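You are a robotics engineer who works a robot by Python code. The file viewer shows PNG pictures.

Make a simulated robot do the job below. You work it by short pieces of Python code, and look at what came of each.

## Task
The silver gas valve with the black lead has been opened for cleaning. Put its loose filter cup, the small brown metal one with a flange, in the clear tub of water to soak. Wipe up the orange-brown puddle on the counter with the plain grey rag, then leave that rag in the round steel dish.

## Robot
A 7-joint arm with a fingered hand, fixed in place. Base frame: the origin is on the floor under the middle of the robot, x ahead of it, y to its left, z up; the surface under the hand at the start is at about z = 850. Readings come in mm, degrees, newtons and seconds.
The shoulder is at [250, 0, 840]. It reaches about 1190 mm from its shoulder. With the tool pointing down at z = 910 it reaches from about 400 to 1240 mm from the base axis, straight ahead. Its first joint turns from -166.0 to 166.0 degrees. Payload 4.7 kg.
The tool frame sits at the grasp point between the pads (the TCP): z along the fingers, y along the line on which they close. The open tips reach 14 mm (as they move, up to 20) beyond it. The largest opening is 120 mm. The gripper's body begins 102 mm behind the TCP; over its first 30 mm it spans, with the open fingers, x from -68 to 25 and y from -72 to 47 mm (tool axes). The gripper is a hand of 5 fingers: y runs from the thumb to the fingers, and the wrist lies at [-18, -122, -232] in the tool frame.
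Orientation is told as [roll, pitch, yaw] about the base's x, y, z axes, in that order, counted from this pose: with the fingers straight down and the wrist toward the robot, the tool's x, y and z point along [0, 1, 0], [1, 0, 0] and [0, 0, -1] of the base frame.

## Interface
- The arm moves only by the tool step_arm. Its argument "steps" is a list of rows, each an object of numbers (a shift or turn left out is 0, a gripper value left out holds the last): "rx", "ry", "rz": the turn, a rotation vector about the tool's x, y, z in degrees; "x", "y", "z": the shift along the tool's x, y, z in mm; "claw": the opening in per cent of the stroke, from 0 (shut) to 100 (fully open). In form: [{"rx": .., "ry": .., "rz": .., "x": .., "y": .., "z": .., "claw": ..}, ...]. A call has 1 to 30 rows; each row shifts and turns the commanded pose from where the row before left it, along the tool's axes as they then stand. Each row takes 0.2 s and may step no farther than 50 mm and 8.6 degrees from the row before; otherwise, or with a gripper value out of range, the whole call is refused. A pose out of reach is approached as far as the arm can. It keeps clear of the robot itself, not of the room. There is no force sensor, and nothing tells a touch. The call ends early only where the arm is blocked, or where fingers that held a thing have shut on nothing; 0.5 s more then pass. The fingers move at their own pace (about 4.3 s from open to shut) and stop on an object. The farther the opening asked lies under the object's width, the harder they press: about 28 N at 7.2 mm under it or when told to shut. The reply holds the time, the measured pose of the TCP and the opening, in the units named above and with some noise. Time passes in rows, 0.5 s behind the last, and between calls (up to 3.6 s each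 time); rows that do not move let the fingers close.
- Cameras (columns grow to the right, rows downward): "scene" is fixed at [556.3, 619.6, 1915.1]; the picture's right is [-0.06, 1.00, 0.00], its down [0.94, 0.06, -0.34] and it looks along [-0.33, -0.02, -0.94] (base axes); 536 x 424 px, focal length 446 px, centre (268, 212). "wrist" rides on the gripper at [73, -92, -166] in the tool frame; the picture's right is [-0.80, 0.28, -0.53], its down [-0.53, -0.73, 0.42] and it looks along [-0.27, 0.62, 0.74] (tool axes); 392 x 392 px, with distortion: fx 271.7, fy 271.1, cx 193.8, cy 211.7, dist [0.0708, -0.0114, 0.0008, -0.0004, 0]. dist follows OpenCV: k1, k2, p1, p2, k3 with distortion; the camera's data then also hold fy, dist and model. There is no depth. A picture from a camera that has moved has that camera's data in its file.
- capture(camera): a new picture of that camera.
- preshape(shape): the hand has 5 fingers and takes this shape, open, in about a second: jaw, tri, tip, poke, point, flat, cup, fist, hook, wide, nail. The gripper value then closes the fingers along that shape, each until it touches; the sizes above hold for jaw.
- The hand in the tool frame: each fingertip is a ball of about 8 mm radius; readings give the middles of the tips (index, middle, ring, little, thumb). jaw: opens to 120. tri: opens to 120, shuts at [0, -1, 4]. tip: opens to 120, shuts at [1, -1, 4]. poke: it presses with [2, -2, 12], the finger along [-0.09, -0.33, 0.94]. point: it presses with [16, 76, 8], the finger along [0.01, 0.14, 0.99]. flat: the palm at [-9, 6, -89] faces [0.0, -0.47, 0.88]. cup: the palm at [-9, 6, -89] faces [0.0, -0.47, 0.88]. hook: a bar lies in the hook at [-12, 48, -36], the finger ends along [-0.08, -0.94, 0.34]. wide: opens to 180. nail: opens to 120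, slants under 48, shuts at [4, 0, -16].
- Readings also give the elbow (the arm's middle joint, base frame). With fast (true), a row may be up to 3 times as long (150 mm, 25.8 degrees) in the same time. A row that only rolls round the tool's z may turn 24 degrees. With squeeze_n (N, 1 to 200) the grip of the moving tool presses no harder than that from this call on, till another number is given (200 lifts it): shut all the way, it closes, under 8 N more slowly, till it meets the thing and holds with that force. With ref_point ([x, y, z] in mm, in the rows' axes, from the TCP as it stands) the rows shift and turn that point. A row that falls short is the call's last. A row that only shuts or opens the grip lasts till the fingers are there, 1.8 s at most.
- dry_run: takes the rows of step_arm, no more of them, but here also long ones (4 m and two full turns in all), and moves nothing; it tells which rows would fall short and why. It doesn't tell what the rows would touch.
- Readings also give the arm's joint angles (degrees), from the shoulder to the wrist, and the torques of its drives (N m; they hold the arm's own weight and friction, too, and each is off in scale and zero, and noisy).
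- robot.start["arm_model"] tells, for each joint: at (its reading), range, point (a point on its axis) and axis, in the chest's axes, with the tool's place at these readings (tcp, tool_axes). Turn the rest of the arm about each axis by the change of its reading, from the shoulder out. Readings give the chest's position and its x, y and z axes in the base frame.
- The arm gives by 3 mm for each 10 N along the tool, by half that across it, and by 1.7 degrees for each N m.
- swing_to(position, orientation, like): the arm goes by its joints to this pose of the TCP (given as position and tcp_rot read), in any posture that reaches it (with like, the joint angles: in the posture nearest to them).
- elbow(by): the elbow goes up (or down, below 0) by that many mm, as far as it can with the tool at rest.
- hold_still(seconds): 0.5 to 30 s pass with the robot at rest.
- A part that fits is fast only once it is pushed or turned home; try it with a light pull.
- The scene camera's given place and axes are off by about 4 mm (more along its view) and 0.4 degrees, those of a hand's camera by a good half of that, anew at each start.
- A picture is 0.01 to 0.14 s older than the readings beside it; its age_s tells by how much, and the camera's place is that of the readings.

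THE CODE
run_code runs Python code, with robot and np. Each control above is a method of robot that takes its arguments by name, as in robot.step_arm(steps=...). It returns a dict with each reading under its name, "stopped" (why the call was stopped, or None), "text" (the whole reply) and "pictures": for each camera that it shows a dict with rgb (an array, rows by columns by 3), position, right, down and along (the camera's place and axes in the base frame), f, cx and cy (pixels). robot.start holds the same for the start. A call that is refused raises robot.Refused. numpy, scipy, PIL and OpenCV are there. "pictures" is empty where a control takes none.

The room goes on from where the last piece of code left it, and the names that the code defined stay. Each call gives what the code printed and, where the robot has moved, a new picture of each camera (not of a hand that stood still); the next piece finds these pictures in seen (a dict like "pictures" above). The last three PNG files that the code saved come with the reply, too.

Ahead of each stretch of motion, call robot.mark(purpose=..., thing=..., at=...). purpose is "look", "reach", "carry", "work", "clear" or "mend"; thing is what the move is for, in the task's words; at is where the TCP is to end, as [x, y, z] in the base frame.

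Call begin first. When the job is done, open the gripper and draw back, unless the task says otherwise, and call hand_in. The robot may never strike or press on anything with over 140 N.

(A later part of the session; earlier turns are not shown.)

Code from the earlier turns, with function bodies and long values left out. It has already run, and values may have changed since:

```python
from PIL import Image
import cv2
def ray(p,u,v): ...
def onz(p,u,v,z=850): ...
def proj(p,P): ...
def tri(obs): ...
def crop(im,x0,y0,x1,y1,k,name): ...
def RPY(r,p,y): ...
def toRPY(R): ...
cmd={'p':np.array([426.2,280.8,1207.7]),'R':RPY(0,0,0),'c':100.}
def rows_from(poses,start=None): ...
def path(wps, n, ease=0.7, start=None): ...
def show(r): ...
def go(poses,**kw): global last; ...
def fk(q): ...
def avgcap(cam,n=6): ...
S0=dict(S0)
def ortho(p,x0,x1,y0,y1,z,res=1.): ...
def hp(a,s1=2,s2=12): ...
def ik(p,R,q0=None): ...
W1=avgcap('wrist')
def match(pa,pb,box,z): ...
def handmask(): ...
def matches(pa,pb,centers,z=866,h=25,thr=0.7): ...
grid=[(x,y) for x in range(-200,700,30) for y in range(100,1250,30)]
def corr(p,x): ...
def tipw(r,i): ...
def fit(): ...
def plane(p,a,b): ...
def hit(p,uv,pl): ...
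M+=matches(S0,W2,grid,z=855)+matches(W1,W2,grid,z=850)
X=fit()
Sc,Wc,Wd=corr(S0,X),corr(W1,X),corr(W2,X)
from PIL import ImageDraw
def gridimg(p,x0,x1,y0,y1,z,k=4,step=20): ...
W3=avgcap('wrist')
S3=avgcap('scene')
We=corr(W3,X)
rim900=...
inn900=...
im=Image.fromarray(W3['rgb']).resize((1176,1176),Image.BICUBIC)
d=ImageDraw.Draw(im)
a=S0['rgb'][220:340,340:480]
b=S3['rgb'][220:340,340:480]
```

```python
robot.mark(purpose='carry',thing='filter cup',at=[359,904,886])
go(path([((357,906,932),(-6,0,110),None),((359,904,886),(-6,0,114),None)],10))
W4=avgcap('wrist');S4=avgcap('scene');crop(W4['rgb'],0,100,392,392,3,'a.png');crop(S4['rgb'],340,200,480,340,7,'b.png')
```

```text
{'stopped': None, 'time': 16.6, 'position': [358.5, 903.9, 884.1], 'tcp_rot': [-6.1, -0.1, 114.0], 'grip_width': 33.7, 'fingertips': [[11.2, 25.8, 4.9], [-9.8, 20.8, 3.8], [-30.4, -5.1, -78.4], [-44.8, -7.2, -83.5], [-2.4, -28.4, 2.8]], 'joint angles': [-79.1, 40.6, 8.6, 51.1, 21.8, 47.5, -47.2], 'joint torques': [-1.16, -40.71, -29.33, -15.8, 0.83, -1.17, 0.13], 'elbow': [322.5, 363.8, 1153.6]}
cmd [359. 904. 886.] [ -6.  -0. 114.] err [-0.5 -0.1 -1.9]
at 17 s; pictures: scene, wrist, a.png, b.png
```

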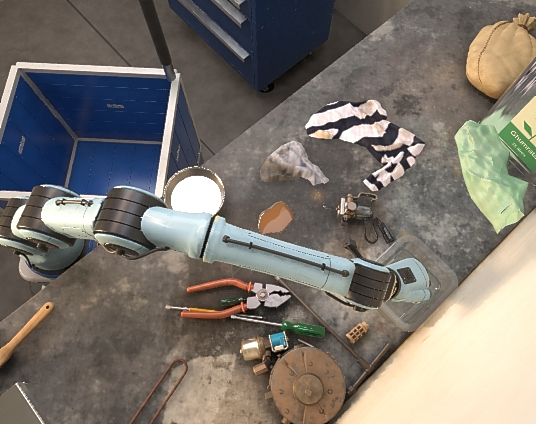

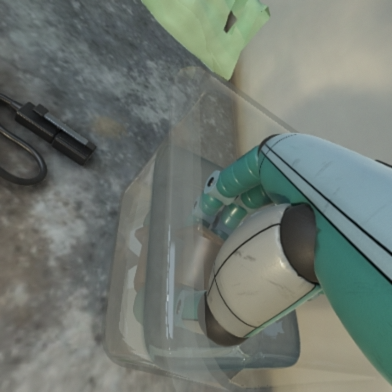

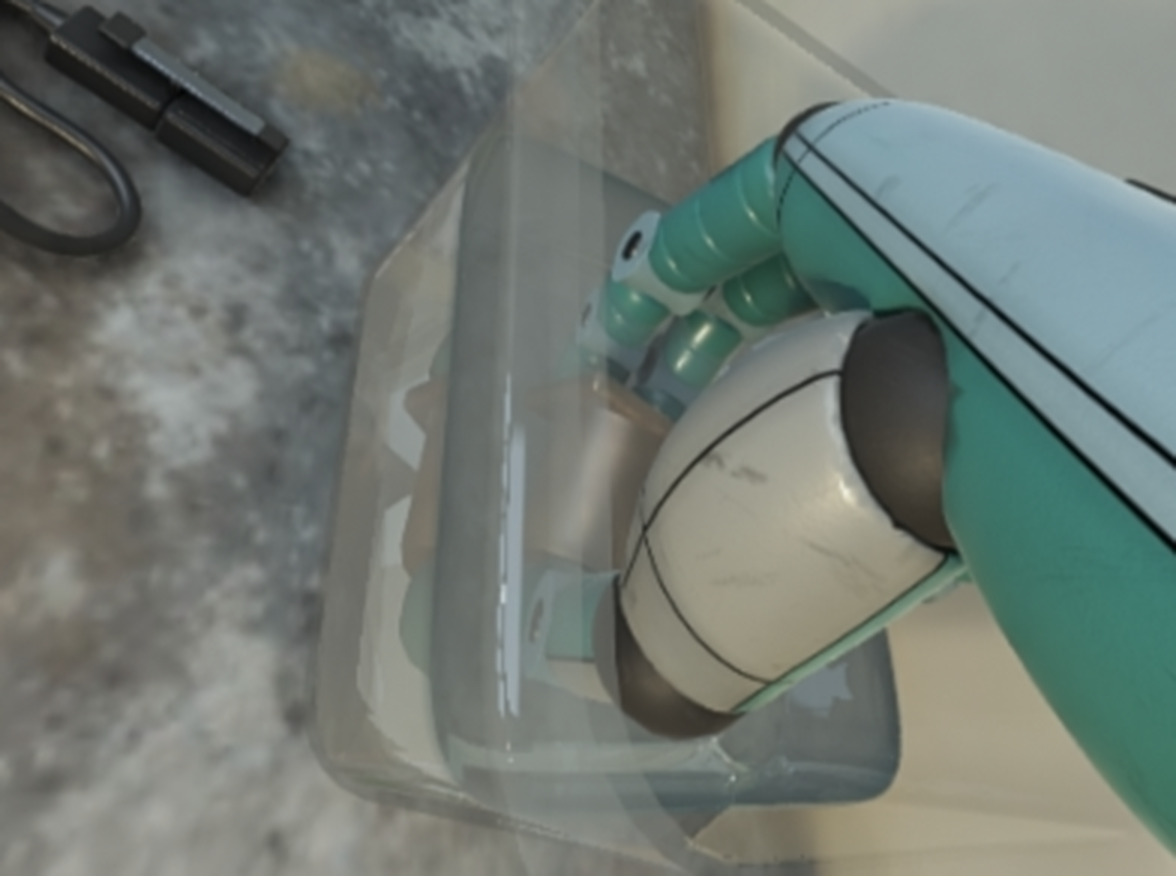

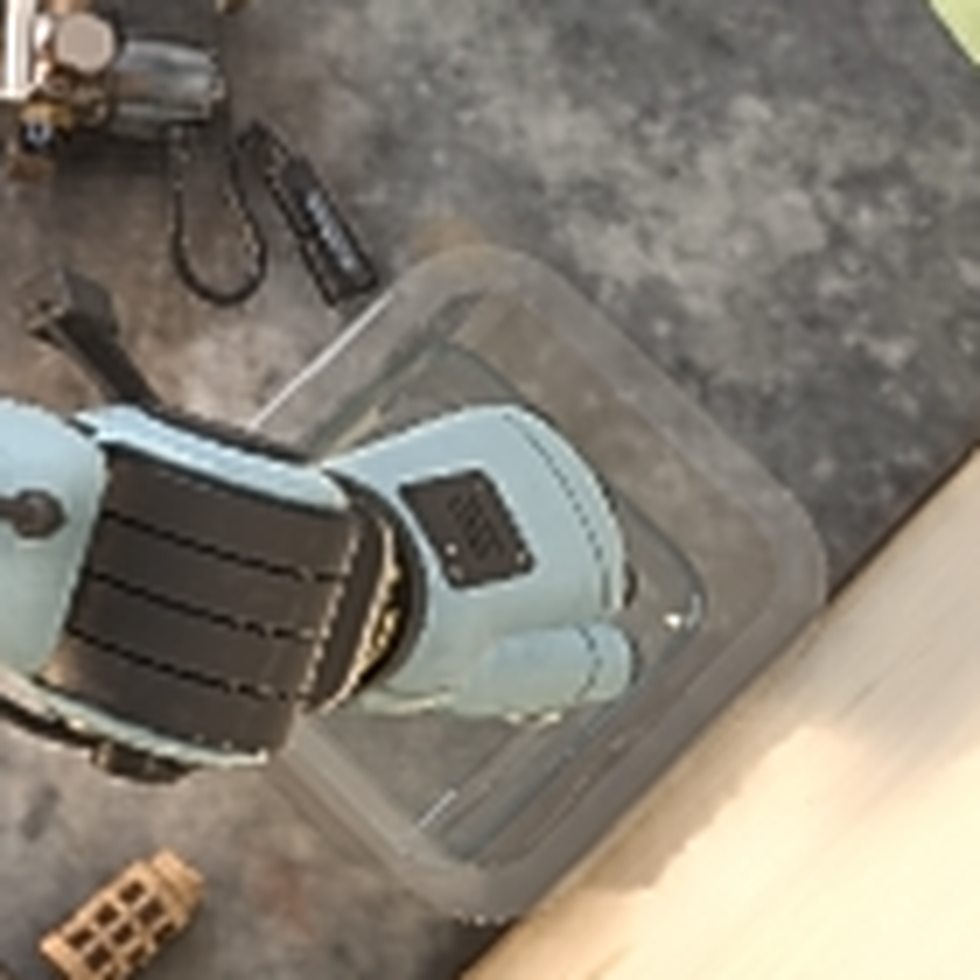

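```python
robot.mark(purpose='clear',thing='filter cup',at=[355,900,1010])
r=robot.step_arm(steps=[{'claw':48}]);cmd['c']=48;last=r;show(r)
gridimg(Sc,-60,340,480,830,852,3).save('a.png')
W5=avgcap('wrist');crop(W5['rgb'],0,100,392,392,3,'b.png')
for rpy in[(0,0,0),(0,0,20),(0,0,45),(0,0,70),(0,0,100),(0,0,130),(0,0,160),(0,0,175)]:
    for P in[(45,645,865),(195,618,865),(155,412,950)]:
        q,e=ik(np.array(P),RPY(*rpy),last['joint angles']);print(rpy,P,q,round(e,1))
```

```text
{'stopped': None, 'time': 17.6, 'position': [358.4, 904.0, 884.3], 'tcp_rot': [-6.1, -0.1, 113.9], 'grip_width': 58.6, 'fingertips': [[10.2, 38.2, 5.0], [-9.9, 38.4, 4.9], [-29.7, -8.7, -65.5], [-44.3, -9.8, -74.3], [-0.3, -39.7, 2.8]], 'joint angles': [-79.1, 40.6, 8.6, 51.0, 21.8, 47.5, -47.1], 'joint torques': [-0.99, -40.87, -29.06, -15.37, 0.74, -1.04, 0.12], 'elbow': [322.5, 363.8, 1153.6]}
(0, 0, 0) (45, 645, 865) [-117.6   19.6   26.8   63.9  -32.2   89.1  123.8] 0.0
(0, 0, 0) (195, 618, 865) [-106.5    7.2   32.    76.2  -36.    79.1  118.1] 0.0
(0, 0, 0) (155, 412, 950) [-118.9  -18.3   34.3   94.7  -31.8   89.5  125. ] 0.0
(0, 0, 20) (45, 645, 865) [-118.2   12.8   30.1   70.2  -37.8   76.4  110.5] 0.0
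(0, 0, 20) (195, 618, 865) [-106.4    0.9   34.6   81.9  -41.    66.4  104.6] 0.0
(0, 0, 20) (155, 412, 950) [-120.   -24.3   35.5   99.3  -37.    79.6  110.3] 0.0
(0, 0, 45) (45, 645, 865) [-117.1    4.9   33.7   77.3  -41.9   59.    92.8] 0.0
(0, 0, 45) (195, 618, 865) [-104.    -6.2   37.4   87.8  -43.2   48.8   84.8] 0.0
(0, 0, 45) (155, 412, 950) [-118.4  -31.9   36.7  104.7  -39.7   64.6   89.1] 0.0
(0, 0, 70) (45, 645, 865) [-113.7   -1.1   36.1   82.7  -39.4   41.    69.2] 0.0
(0, 0, 70) (195, 618, 865) [-99.2 -10.5  38.5  91.9 -34.2  31.4  54.2] 0.0
(0, 0, 70) (155, 412, 950) [-112.5  -37.6   37.   108.9  -33.3   47.7   60. ] 0.0
(0, 0, 100) (45, 645, 865) [-107.5   -3.    35.4   86.3  -10.7   25.    15.7] 0.0
(0, 0, 100) (195, 618, 865) [-91.9 -10.   37.1  93.2  12.3  23.5 -17.8] 0.0
(0, 0, 100) (155, 412, 950) [-100.9  -38.9   35.8  111.2   -0.9   34.9    1.4] 0.0
(0, 0, 130) (45, 645, 865) [-101.3   -0.8   35.7   82.6   31.9   33.1  -51.1] 0.0
(0, 0, 130) (195, 618, 865) [-86.   -6.   37.5  87.4  40.4  40.1 -70.7] 0.0
(0, 0, 130) (155, 412, 950) [-90.5 -35.5  37.  107.4  32.3  45.8 -57.1] 0.0
(0, 0, 160) (45, 645, 865) [-97.7   6.6  33.2  75.4  41.4  53.6 -84.3] 0.0
(0, 0, 160) (195, 618, 865) [-83.7   2.6  34.3  79.8  42.   60.9 -96.7] 0.0
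(0, 0, 160) (155, 412, 950) [-86.2 -27.5  36.5 101.1  39.9  64.4 -89.9] 0.0
(0, 0, 175) (45, 645, 865) [-97.1  11.4  31.1  71.   40.8  64.2 -95.5] 0.0
(0, 0, 175) (195, 618, 865) [ -83.8    7.4   32.3   75.5   39.6   70.8 -106.7] 0.0
(0, 0, 175) (155, 412, 950) [ -86.1  -22.9   35.8   97.6   39.    73.1 -101.8] 0.0
at 18 s; pictures: scene, wrist, a.png, b.png
```

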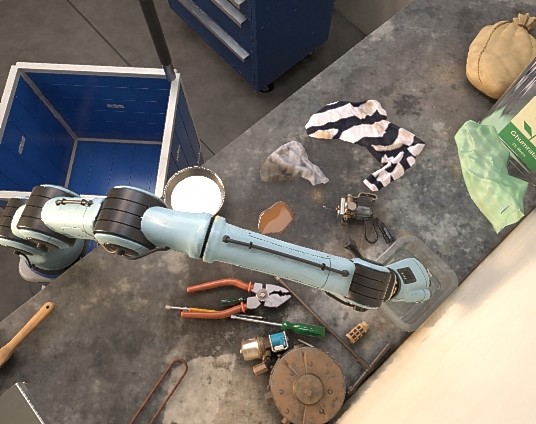

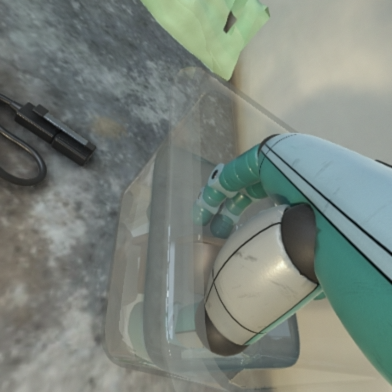

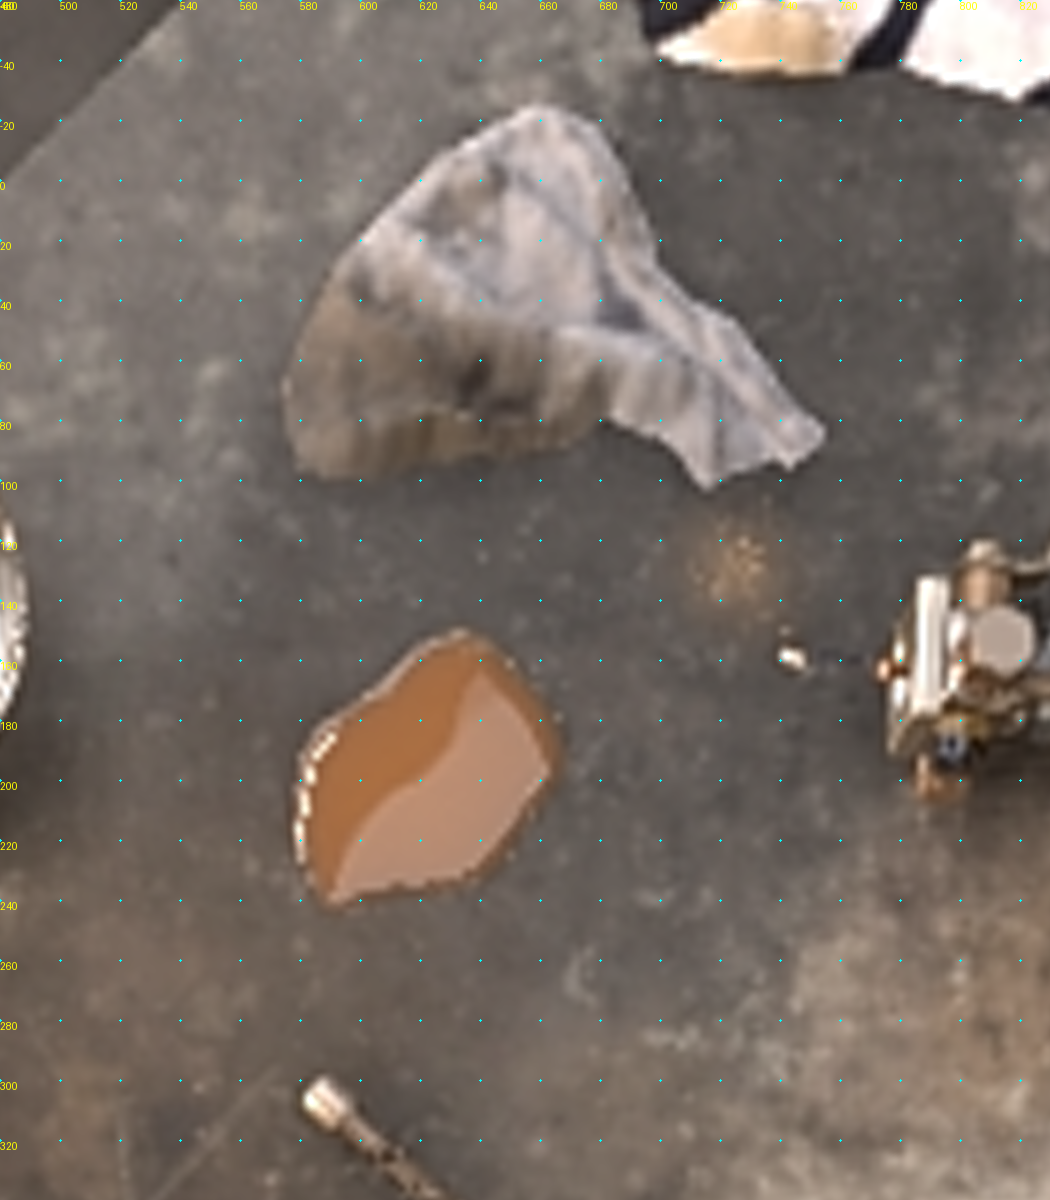

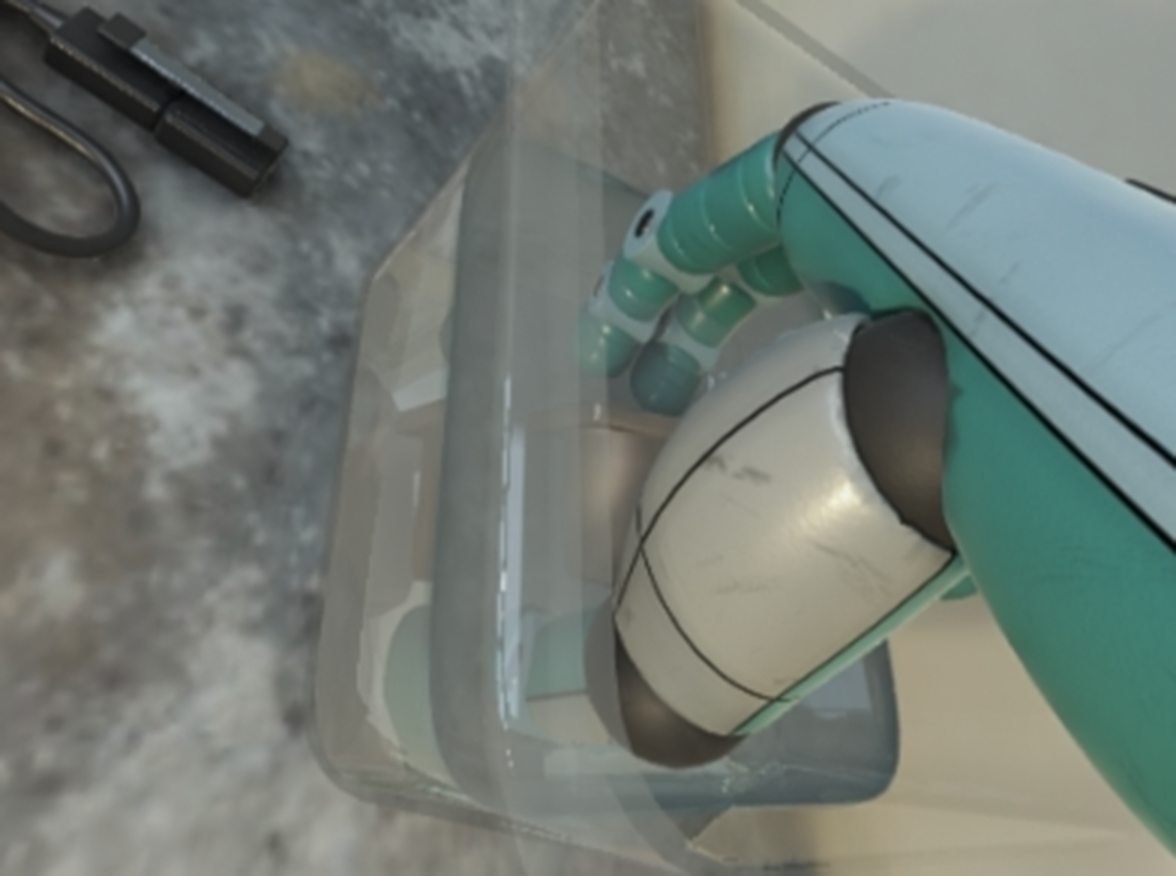

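```python
ps=path([((357,903,985),(-6,0,113),None),((320,872,1025),(-5,0,107),None),((150,720,1020),(-2,0,83),None),((55,640,975),(0,0,70),None)],22)
robot.mark(purpose='reach',thing='grey rag',at=[48,645,868])
go(ps)
last=robot.preshape(shape='jaw');cmd['c']=100;show(last)
W6=avgcap('wrist');S6=avgcap('scene');crop(W6['rgb'],0,100,392,392,3,'a.png');crop(S6['rgb'],340,200,480,340,7,'b.png')
```

```text
{'stopped': None, 'time': 22.7, 'position': [54.9, 638.4, 974.8], 'tcp_rot': [0.2, 0.1, 70.1], 'grip_width': 58.7, 'fingertips': [[10.2, 38.2, 5.0], [-10.1, 37.3, 5.0], [-29.7, -8.7, -65.5], [-44.3, -9.8, -74.3], [-0.3, -39.7, 2.8]], 'joint angles': [-113.0, 5.2, 13.0, 89.9, -33.3, 48.0, 60.3], 'joint torques': [-1.38, -24.25, -23.2, -14.99, -0.72, -0.68, 0.08], 'elbow': [196.2, 128.4, 1300.1]}
cmd [ 55. 640. 975.] [ 0.  0. 70.] err [-0.1 -1.6 -0.2]
{'stopped': None, 'time': 23.6, 'position': [55.0, 638.0, 975.0], 'tcp_rot': [0.1, 0.1, 70.2], 'grip_width': 114.4, 'fingertips': [[8.0, 65.8, 4.1], [-12.8, 68.2, 3.8], [-33.0, 62.8, 2.0], [-52.5, 56.8, -16.7], [0.0, -68.8, 3.7]], 'joint angles': [-112.9, 5.2, 13.0, 89.9, -33.2, 48.0, 60.2], 'joint torques': [-0.9, -23.48, -23.47, -15.68, -0.9, -0.78, 0.1], 'elbow': [196.7, 126.5, 1299.5]}
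at 24 s; pictures: scene, wrist, a.png, b.png
```

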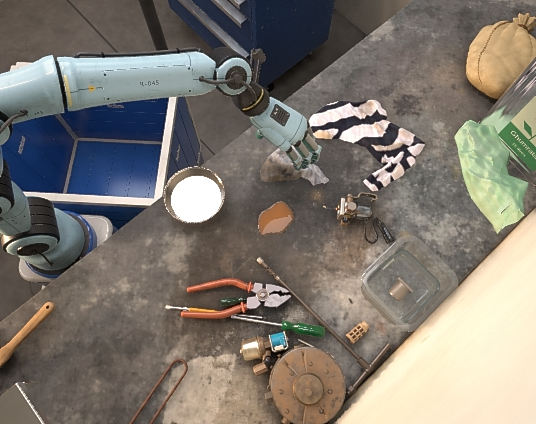

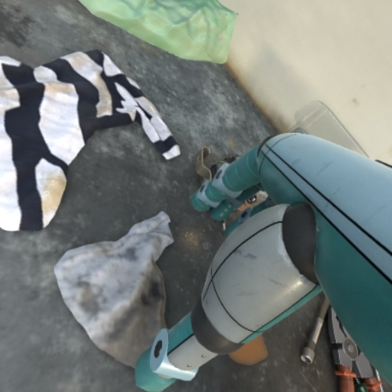

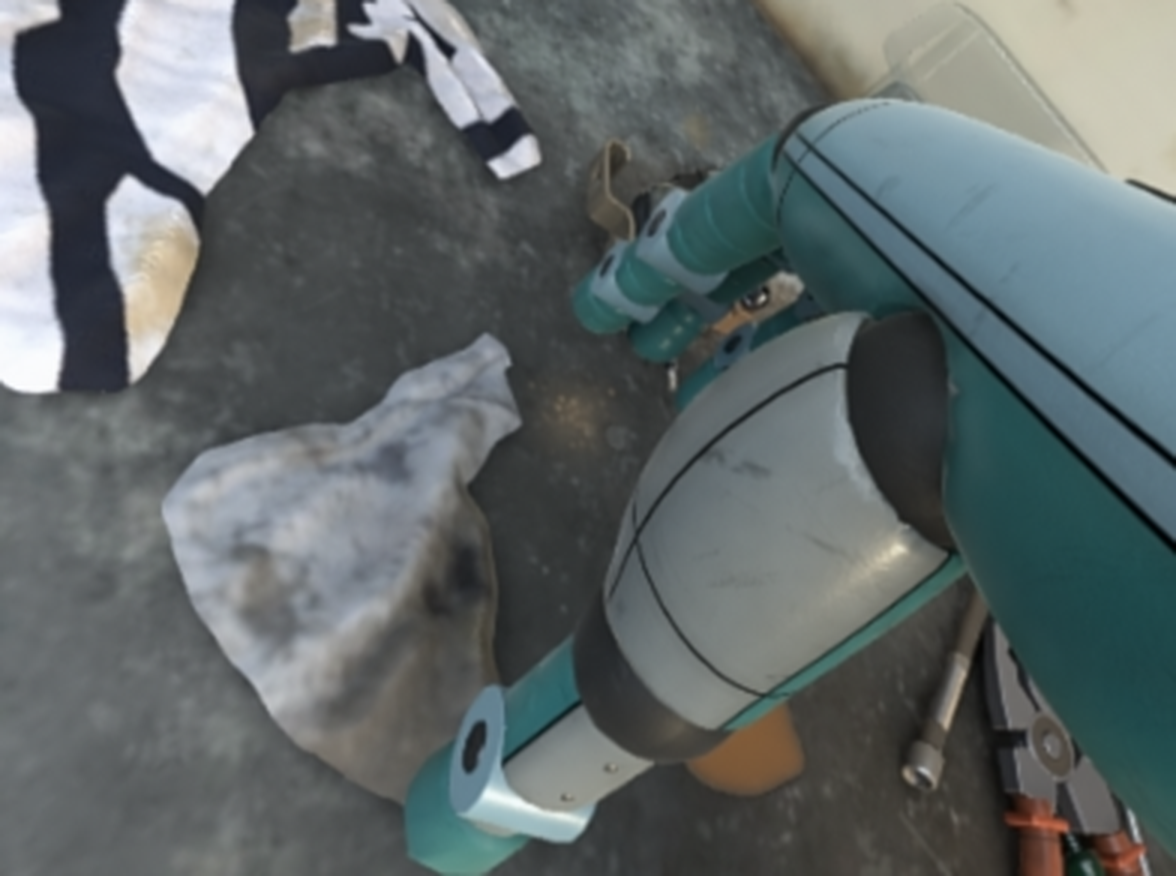

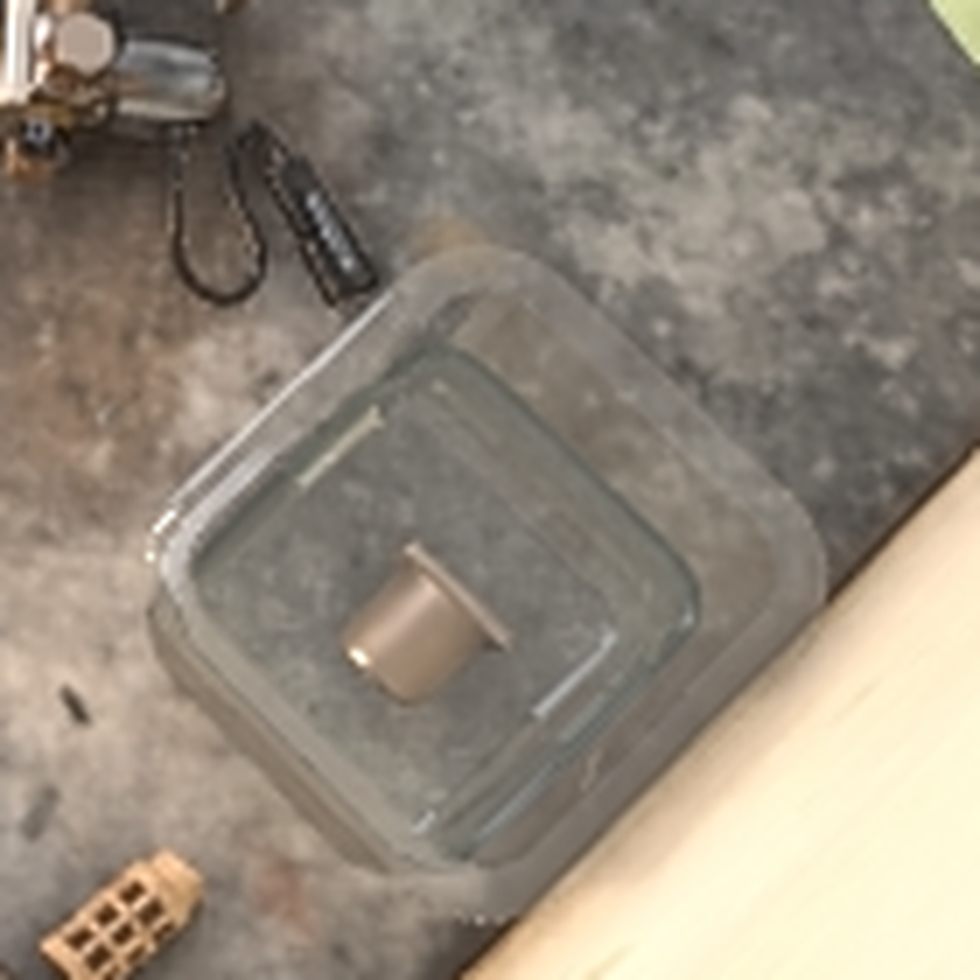

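```python
g2=[(x,y) for x,y in grid if not(-55<x<130 and 545<y<785) and not (100<x<300 and 740<y<920)]
m6=matches(S0,W6,g2,z=852,thr=.65);print(len(m6))
M+=m6+matches(S0,W3,[g for g in grid if g[0]<230 and g[1]>980],z=852)+matches(W1,W3,[g for g in grid if g[0]<230 and g[1]>980],z=852)+matches(W1,W6,g2,z=852)
print(len(M));X=fit()
Sc=corr(S0,X);Wf=corr(W6,X)
def pair(xy,uv): return tri([(Sc,*proj(Sc,[xy[0],xy[1],852])[0]),(Wf,uv[0]/3-.5,100+uv[1]/3-.5)])
for n,a,b in[('tail tip',(85,755),(488,333)),('tail 2',(103,716),(521,424)),('dark tri',(45,685),(388,460)),('dark spot',(66,638),(440,595)),('dark2',(74,648),(465,570)),('spot3',(-1,645),(245,555)),('top',(-25,660),(165,505)),('notch',(80,682),(467,485))]:
    print(n,pair(a,b))
# plane sweep
box=(-50,130,550,780);zs=np.arange(846,915,2);sc=[]
for z in zs:
    a=hp(ortho(Sc,*box,z),1.5,7);b=hp(ortho(Wf,*box,z),1.8,7);G=lambda v:cv2.GaussianBlur(v,(0,0),7)
    sc.append(G(a*b)/np.sqrt(G(a*a)*G(b*b)+1e-3))
sc=np.array(sc);Z=zs[sc.argmax(0)];Q=sc.max(0)
print('    ',' '.join('%3d'%y for y in range(570,770,10)))
for x in range(-30,120,10):print('%4d'%x,' '.join(('%3d'%(Z[x+50,y-550]-851) if Q[x+50,y-550]>.6 else '  .') for y in range(570,770,10)))
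Image.fromarray(np.hstack([np.array(gridimg(Sc,-50,130,550,780,868,3)),np.array(gridimg(Wf,-50,130,550,780,868,3))])).save('a.png')
```

```text
44
162
[1.87, 0.71, 1.22, -0.2, 0.17, 0.32, -0.28, 4.33, -2.37, 0.0, 0.04, 0.3, 850.44] sd [2.8 2.3 1.9 0.1 0.1 0.1 1.2 1.2 2.3 0.1 0.1 0.1 2.6] rms 0.35665954131004
tail tip (array([ 85.2, 754.9, 852.5]), [0.0, 0.0])
tail 2 (array([103.1, 715.6, 851.7]), [0.5, 0.5])
dark tri (array([ 46.1, 685.8, 855.4]), [1.1, 1.1])
dark spot (array([ 69.1, 638.5, 859.2]), [0.6, 0.6])
dark2 (array([ 77.6, 648.2, 860.2]), [0.4, 0.4])
spot3 (array([  2.2, 645.3, 858.5]), [0.5, 0.5])
top (array([-23.6, 659.8, 854.4]), [0.2, 0.2])
notch (array([ 79.8, 682.8, 852.4]), [0.8, 0.8])
     570 580 590 600 610 620 630 640 650 660 670 680 690 700 710 720 730 740 750 760
 -30   .   .   .   .   .  -1   1   1   1   1   1   1   1   1   1   1   1   1   1   3
 -20   .   .  -1  -1   1   1   1   1   1   1   3   1  -1  -1   1   1   1   1   1   1
 -10   .   .  -1   1   3   3   3   3   3   3   3   1   1  -1  -1  -1   1   1   1   1
   0   .   .   1   3   3   3   3   5   5   3   3   3   3   1  -1  -1  -1  -1  -1  -1
  10   .  -1   1   3   3   3   3   5   7   5   5   5   5   3   1  -1  -1  -1  -1  -1
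  20   .   1   1   3   3   5   5   5   5   5   3  51   5   1   1  -1  -1  -1  -1  -1
  30   .   1   3   3   3   7   7   5   3   3   5   5   3   3   1   1  -1  -1  -1  -1
  40   .   1   3   3   3   7   9   9   .   .   5   5   3   3   1   1   1  -1  -1  -1
  50   .   1   3   3   5   7   9  13  17  17   9   7   5   3   1   1   1   1  -1  -1
  60   .   3   3   .   .   .   7   .  17  17  13  11   7   5   3   3   3   1   1  -1
  70   .   .   .   .   .   .   3   5   .   .  13  13   .   .   .   5   5   3   1   1
  80   .   .   .   .   .  13   .   5   7   9  11   .   .   .   9   7   3   3   1   1
  90   .   .   .   .  15  13   .   .   7   .   .   1   1   3   3   .   1   1   1   1
 100   .   .  47  45   .   .   .   3   3   .   .   1   1   1   1   1   1   1   1   1
 110  59  57   .  43  43   .   .   .   1  -1  -1  -1   1   1  -1   1   1   1   1   1
at 24 s; pictures: a.png
```

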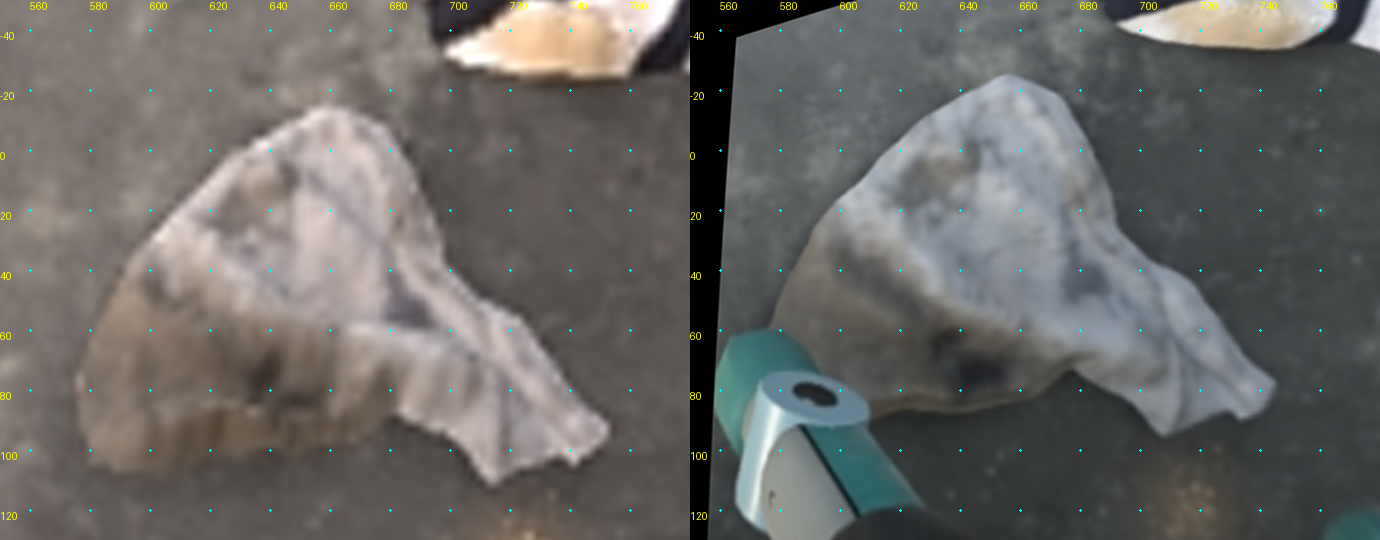

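```python
robot.mark(purpose='reach',thing='grey rag',at=[44,646,864])
n=17;p0=cmd['p'].copy();p1=np.array([44,646,864.]);ps=[]
sm=lambda t:(lambda t:3*t*t-2*t**3)(min(1,max(0,t)))
for i in range(1,n+1):
    a=min(1,i/14);a=.6*a+.4*sm(a);b=.3*i/n+.7*sm(i/n)
    p=p0+(p1-p0)*np.array([a,a,b]);ps.append((p,RPY(0,-a,70+92*a),100-57*min(1,i/12)))
go(ps,squeeze_n=25)
W7=avgcap('wrist');crop(W7['rgb'],0,100,392,392,3,'a.png')
```

```text
{'stopped': None, 'time': 27.3, 'position': [45.9, 646.1, 864.0], 'tcp_rot': [0.1, -0.7, 162.2], 'grip_width': 52.0, 'fingertips': [[6.8, 34.1, 3.8], [-12.9, 33.7, 4.8], [-31.9, 35.7, -0.5], [-51.3, 37.2, -14.3], [0.6, -36.0, 3.4]], 'joint angles': [-97.3, 13.7, 19.5, 84.3, 43.7, 53.5, -88.9], 'joint torques': [-0.84, -26.95, -24.53, -13.59, 1.07, -0.12, 0.12], 'elbow': [217.8, 223.7, 1258.0]}
cmd [ 44. 646. 864.] [  0.  -1. 162.] err [1.9 0.1 0. ]
at 27 s; pictures: scene, wrist, a.png
```

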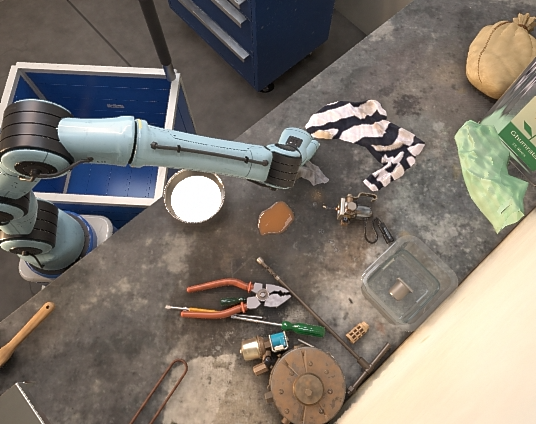

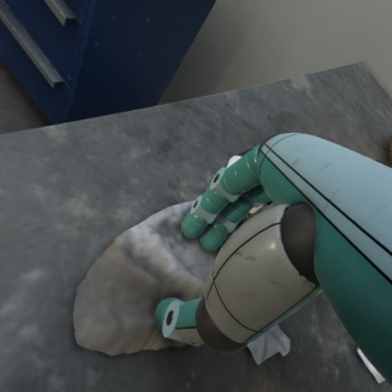

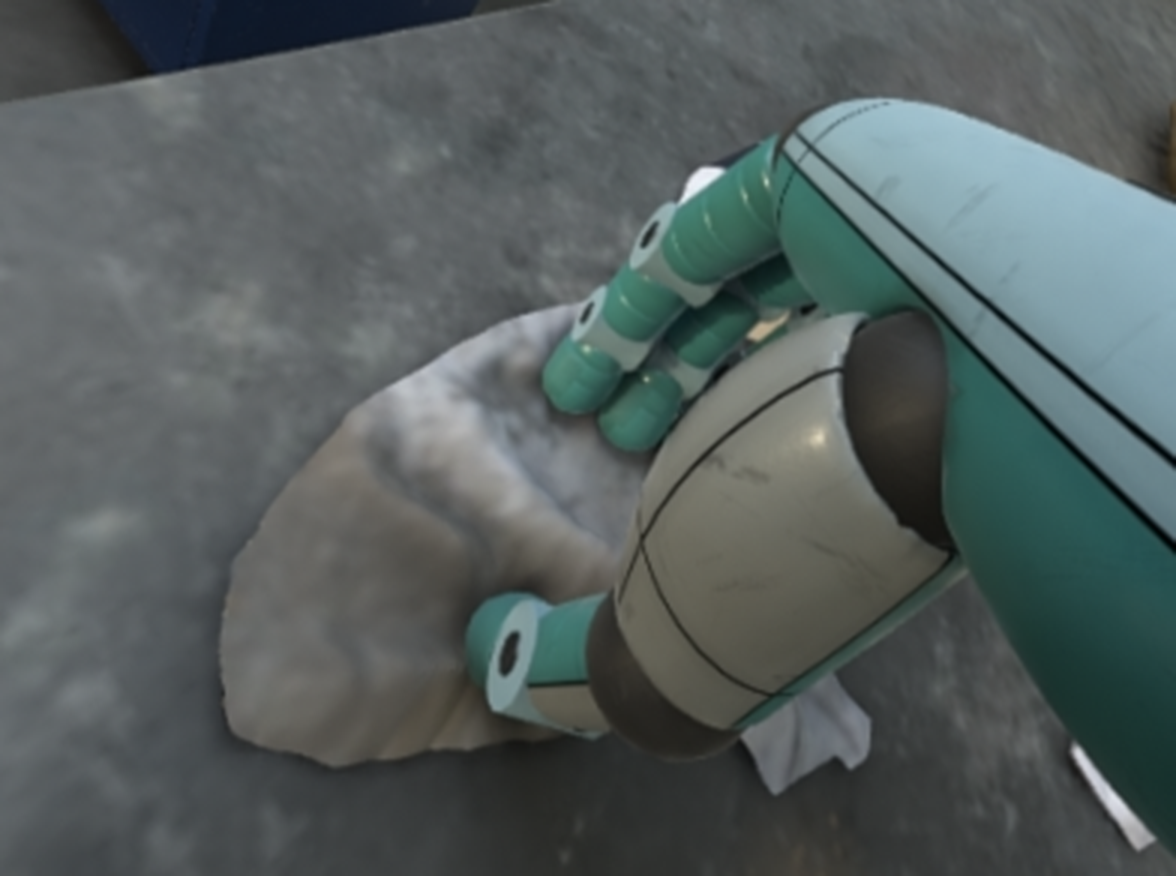

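```python
free=[([-78.5,-22.8,0.9,99.7,-36.2,92.9,73.6],[-0.85,-2.37,-11.18,-14.06,-1.3,-0.48,0.1]),
([-96.4,44.1,0.2,42.0,-12.1,57.1,3.0],[-0.45,-41.84,-28.52,-15.41,-0.13,-1.45,0.17]),
([-95.4,45.0,6.3,47.6,-11.3,44.7,4.9],[-1.0,-43.18,-29.68,-15.93,-0.19,-1.38,0.15]),
([-79.1,40.6,8.6,51.0,21.8,47.5,-47.1],[-0.99,-40.87,-29.06,-15.37,0.74,-1.04,0.12]),
([-113.0,5.2,13.0,89.9,-33.3,48.0,60.3],[-1.1,-23.9,-23.3,-15.3,-0.8,-0.73,0.09])]
def feats(q):
    pts,ax,T=fk(q);pts=pts/1000;g=np.array([0,0,9.81]);A=np.zeros((7,8))
    for k,i in enumerate([2,3,4,5,6]):
        for j in range(i):A[j,k]=ax[j]@np.cross(pts[i]-pts[j],g)
    for k in range(3):
        for j in range(7):A[j,5+k]=ax[j]@np.cross(T[:,k],g)
    J=np.array([np.cross(ax[j],pts[-1]-pts[j]) for j in range(7)])
    return np.hstack([A,np.eye(7)]),J
sg=np.array([.5,.6,.4,.35,.08,.08,.03])
def gfit():
    A=np.vstack([feats(q)[0]/sg[:,None] for q,t in free]+[np.hstack([np.zeros((7,8)),np.diag(1/(3*sg))])]);b=np.r_[np.concatenate([np.array(t)/sg for q,t in free]),np.zeros(7)]
    return np.linalg.lstsq(A,b,rcond=None)[0]
th=gfit()
def force(q,t):
    A,J=feats(q);res=np.array(t)-A@th
    return np.round(res,2).tolist(),'Fz',round(float(-(J[:,2]/sg)@(res/sg)/((J[:,2]/sg)@(J[:,2]/sg))),1)
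for q,t in free:print(force(q,t))
def F(r=None):
    r=r or last;print('force',force(r['joint angles'],r['joint torques']))
F()
g3=[(x,y) for x in range(-200,200,20) for y in range(450,900,20) if not(-55<x<130 and 545<y<785) and x*.689+y*.724>385]
m7=matches(S0,W7,g3,z=851,h=20,thr=.6)+matches(W6,W7,g3,z=851,h=20,thr=.6);print(len(m7));M+=m7;X=fit()
```

```text
([0.01, 0.05, 0.08, -0.14, 0.02, 0.01, 0.01], 'Fz', -0.0)
([0.41, -0.31, -0.06, 0.11, 0.06, -0.07, 0.01], 'Fz', -0.2)
([-0.14, -0.14, 0.06, -0.13, -0.07, 0.0, 0.0], 'Fz', -0.1)
([-0.13, 0.51, 0.16, 0.19, -0.01, 0.01, -0.01], 'Fz', 0.3)
([-0.24, -0.06, -0.29, -0.02, 0.01, 0.05, 0.0], 'Fz', -0.1)
force ([0.02, 1.89, 0.52, 0.48, -0.09, -0.15, 0.03], 'Fz', 1.2)
11
[1.06, -1.23, 2.7, -0.44, 0.27, 0.28, -2.08, 4.65, 2.46, -0.0, 0.02, 0.27, 845.17] sd [2.3 2.5 2.1 0.1 0.1 0.1 1.3 1.2 1.7 0.1 0.1 0.1 2.2] rms 0.43915631058454996
at 27 s; pictures: none, as the robot has not moved
```

```python
robot.mark(purpose='reach',thing='grey rag',at=[44,646,860.5])
go([(cmd['p']+[0,0,-3.5],cmd['R'],None)]);F()
```

```text
{'stopped': None, 'time': 27.7, 'position': [44.1, 646.5, 864.7], 'tcp_rot': [0.0, -0.7, 162.1], 'grip_width': 51.8, 'fingertips': [[6.8, 34.1, 3.8], [-12.9, 33.7, 4.8], [-31.9, 35.7, -0.5], [-51.3, 37.2, -14.3], [0.1, -34.9, 4.8]], 'joint angles': [-97.4, 13.8, 19.4, 84.3, 43.4, 53.4, -88.6], 'joint torques': [-1.35, -22.76, -20.44, -10.95, 0.78, -0.31, -0.01], 'elbow': [217.8, 223.7, 1258.0]}
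cmd [ 44.  646.  860.5] [  0.  -1. 162.] err [0.1 0.5 4.2]
force ([-0.49, 6.11, 4.61, 3.12, -0.37, -0.33, -0.1], 'Fz', 6.8)
at 28 s; pictures: scene, wrist
```

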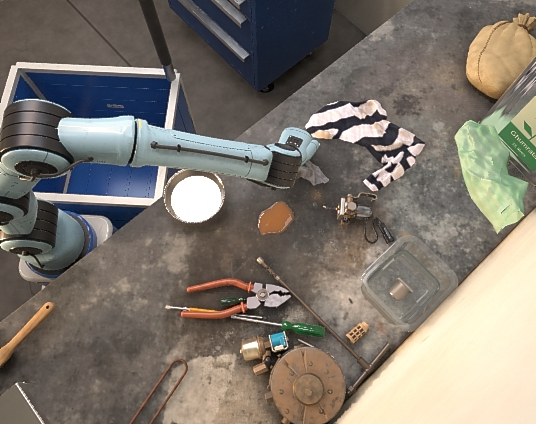

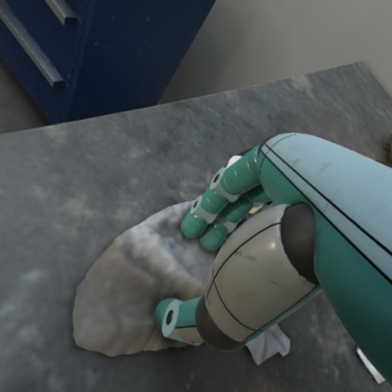

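```python
go([(cmd['p']+[0,0,.5],cmd['R'],0),(cmd['p']+[0,0,.5],cmd['R'],0)],squeeze_n=25);F()
W8=avgcap('wrist');crop(W8['rgb'],0,100,392,392,3,'a.png')
```

```text
{'stopped': None, 'time': 31.1, 'position': [44.6, 646.7, 865.0], 'tcp_rot': [-0.1, -0.6, 162.1], 'grip_width': 0.1, 'fingertips': [[7.0, 2.9, 5.5], [-14.1, 1.2, 5.1], [-32.4, 1.3, 0.4], [-51.0, 3.9, -13.7], [-0.9, -11.1, 4.2]], 'joint angles': [-97.4, 13.8, 19.4, 84.2, 43.3, 53.4, -88.6], 'joint torques': [-2.56, -22.68, -19.2, -10.0, 0.99, -0.22, 0.04], 'elbow': [217.8, 223.7, 1258.0]}
cmd [ 44. 646. 861.] [  0.  -1. 162.] err [0.6 0.7 4. ]
force ([-1.7, 6.2, 5.86, 4.08, -0.16, -0.24, -0.05], 'Fz', 7.4)
at 31 s; pictures: scene, wrist, a.png
```

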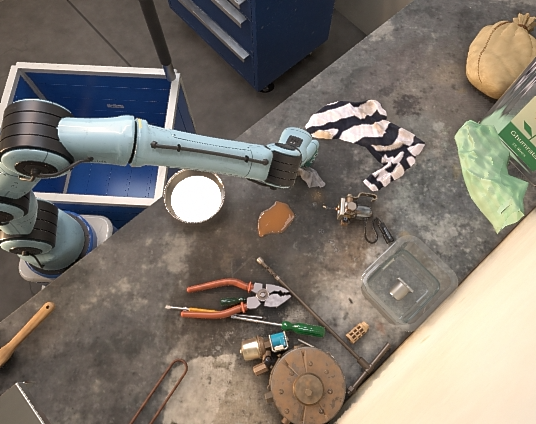

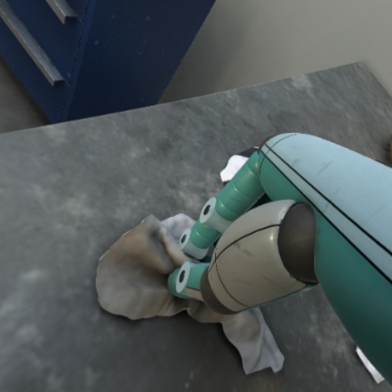

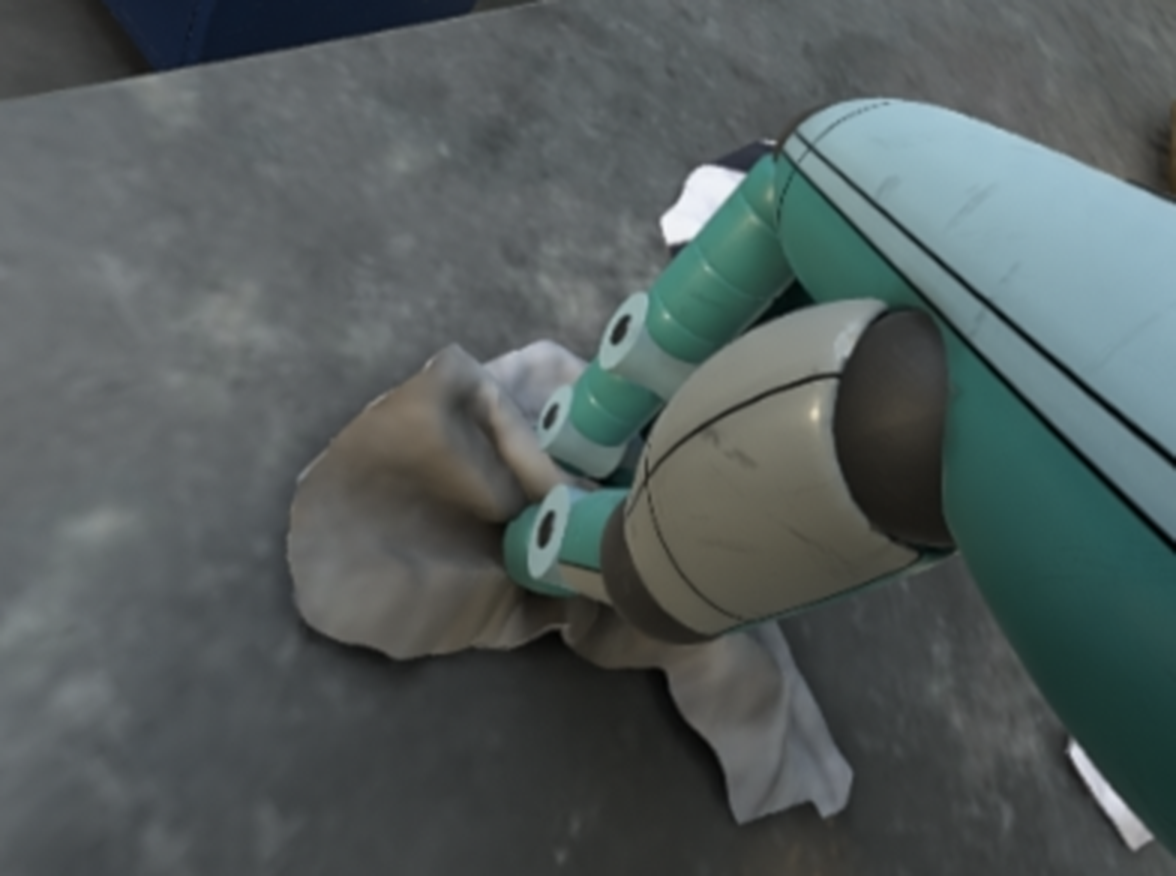

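```python
X=np.array([1.87,0.71,1.22,-0.2,0.17,0.32,-0.28,4.33,-2.37,0,0.04,0.3,850.44])
S8=avgcap('scene');gridimg(corr(S8,X),80,340,500,800,851,4).save('b.png')
C=np.array([197,620.]);U=np.array([.82,-.57]);Wv=np.array([.57,.82])
def uw(u,w,z):return np.r_[C+u*U+w*Wv,z]
st=uw(-72,-24,868);print(st)
robot.mark(purpose='carry',thing='grey rag',at=st.tolist())
go(path([((58,642,885),(0,-1,159),None),((108,638,885),(0,-1,149),None),(st,(0,-1,145),None)],8));F()
W9=avgcap('wrist');crop(W9['rgb'],0,100,392,392,3,'a.png')
```

```text
[124.3 641.4 868. ]
{'stopped': None, 'time': 33.3, 'position': [124.2, 641.7, 866.5], 'tcp_rot': [0.1, -0.8, 145.0], 'grip_width': 0.1, 'fingertips': [[7.0, 2.9, 5.5], [-14.1, 1.2, 5.1], [-32.4, 1.3, 0.4], [-51.0, 3.9, -13.7], [-0.9, -11.1, 4.2]], 'joint angles': [-91.2, 7.6, 21.3, 90.7, 44.2, 45.3, -81.7], 'joint torques': [-0.27, -26.11, -24.13, -13.89, 1.06, -0.28, 0.07], 'elbow': [246.3, 188.2, 1275.8]}
cmd [124.3 641.4 868. ] [  0.  -1. 145.] err [-0.1  0.3 -1.5]
force ([0.59, -0.21, 0.1, 0.23, 0.03, -0.13, -0.02], 'Fz', 0.1)
at 33 s; pictures: scene, wrist, b.png, a.png
```

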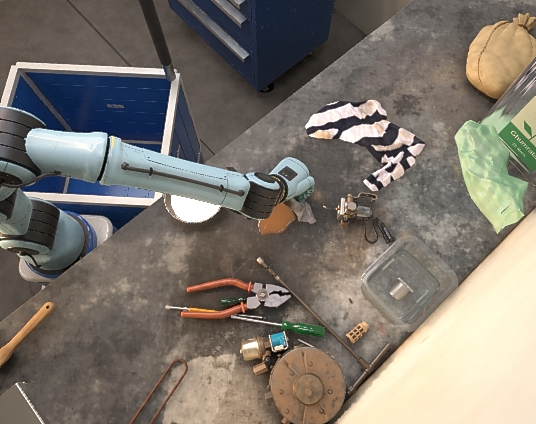

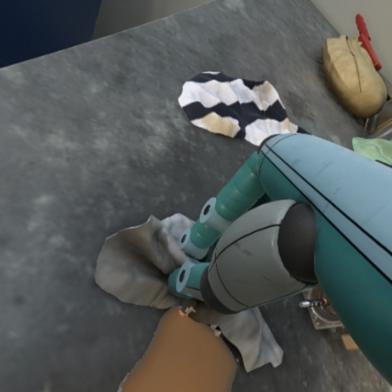

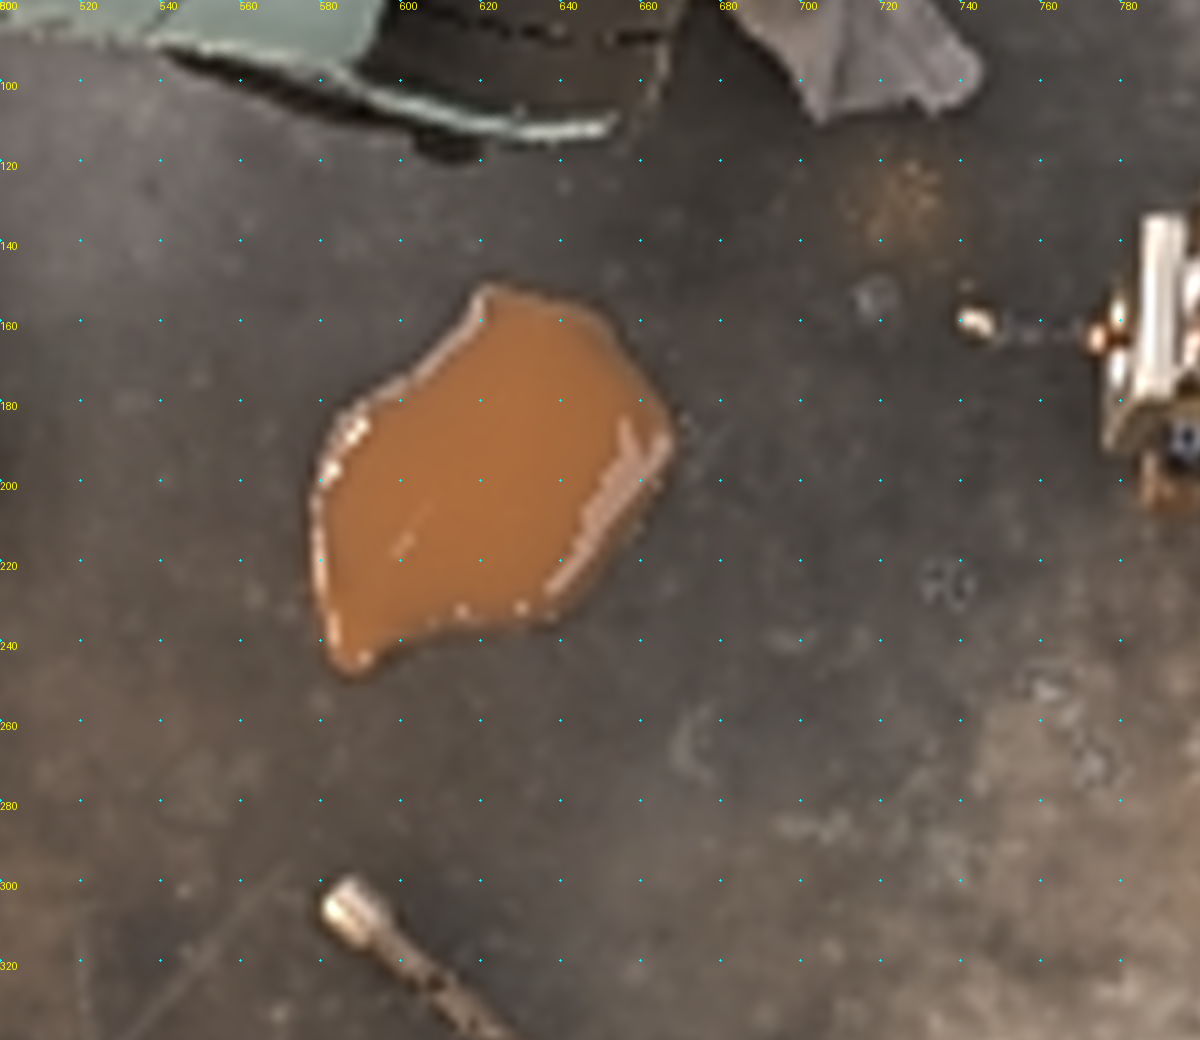

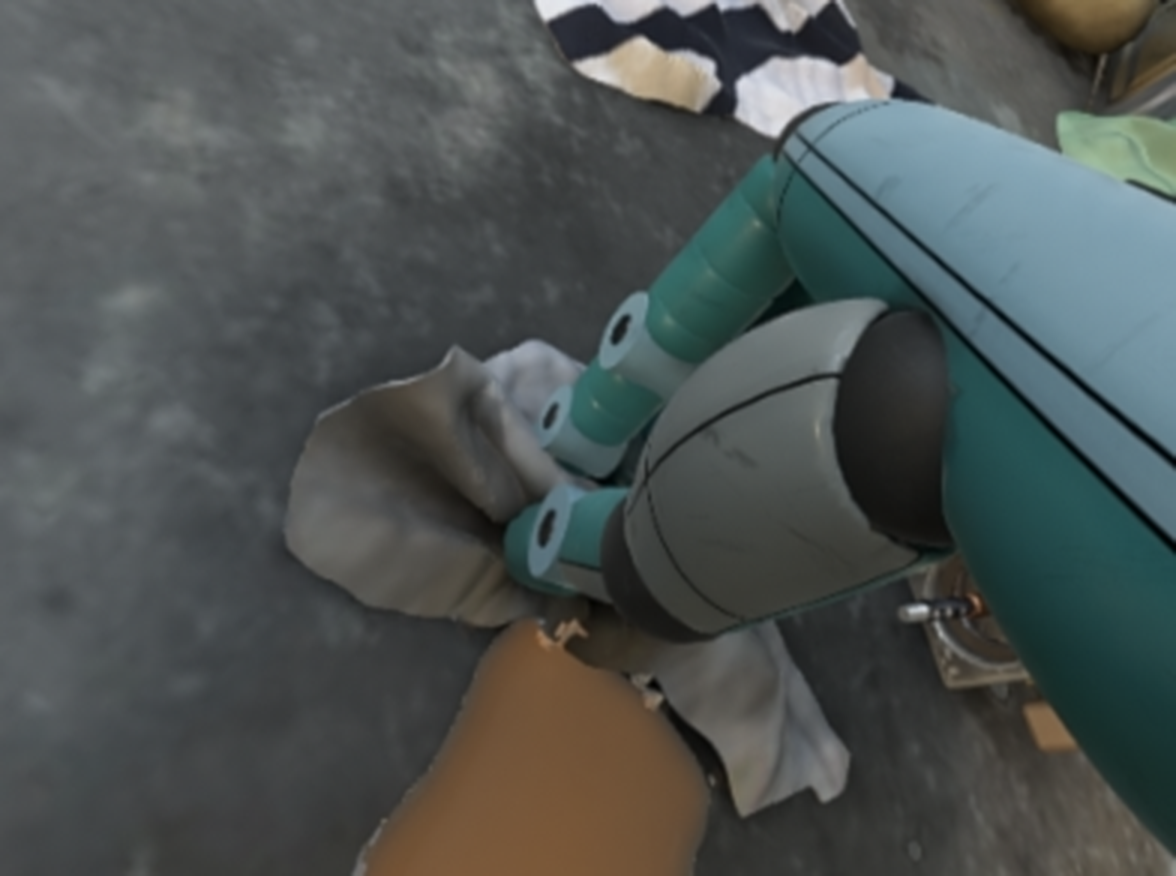

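```python
en=uw(68,-20,862.5)
robot.mark(purpose='work',thing='orange-brown puddle',at=en.tolist())
go(path([(uw(-62,-23,863),(0,-1,145),None),(uw(0,-22,862.5),(0,-1,145),None),(en,(0,-1,145),None)],20,ease=.3));F()
W9=avgcap('wrist');crop(W9['rgb'],0,100,392,392,3,'a.png');S9=avgcap('scene');gridimg(corr(S9,X),80,340,500,800,851,4).save('b.png')
```

```text
{'stopped': None, 'time': 37.8, 'position': [239.0, 566.4, 864.7], 'tcp_rot': [-0.2, -0.9, 145.0], 'grip_width': 0.1, 'fingertips': [[7.2, 3.5, 5.3], [-14.1, 1.2, 5.1], [-32.3, 2.2, 0.4], [-51.0, 3.9, -13.7], [-1.0, -10.5, 3.6]], 'joint angles': [-78.5, -1.1, 24.5, 98.8, 46.3, 51.0, -94.7], 'joint torques': [1.0, -17.03, -18.19, -9.61, -0.17, -0.05, 0.01], 'elbow': [277.7, 129.0, 1290.3]}
cmd [241.4 564.8 862.5] [  0.  -1. 145.] err [-2.4  1.6  2.2]
force ([1.86, 4.09, 4.32, 3.97, -1.29, -0.21, -0.08], 'Fz', 9.4)
at 38 s; pictures: scene, wrist, a.png, b.png
```

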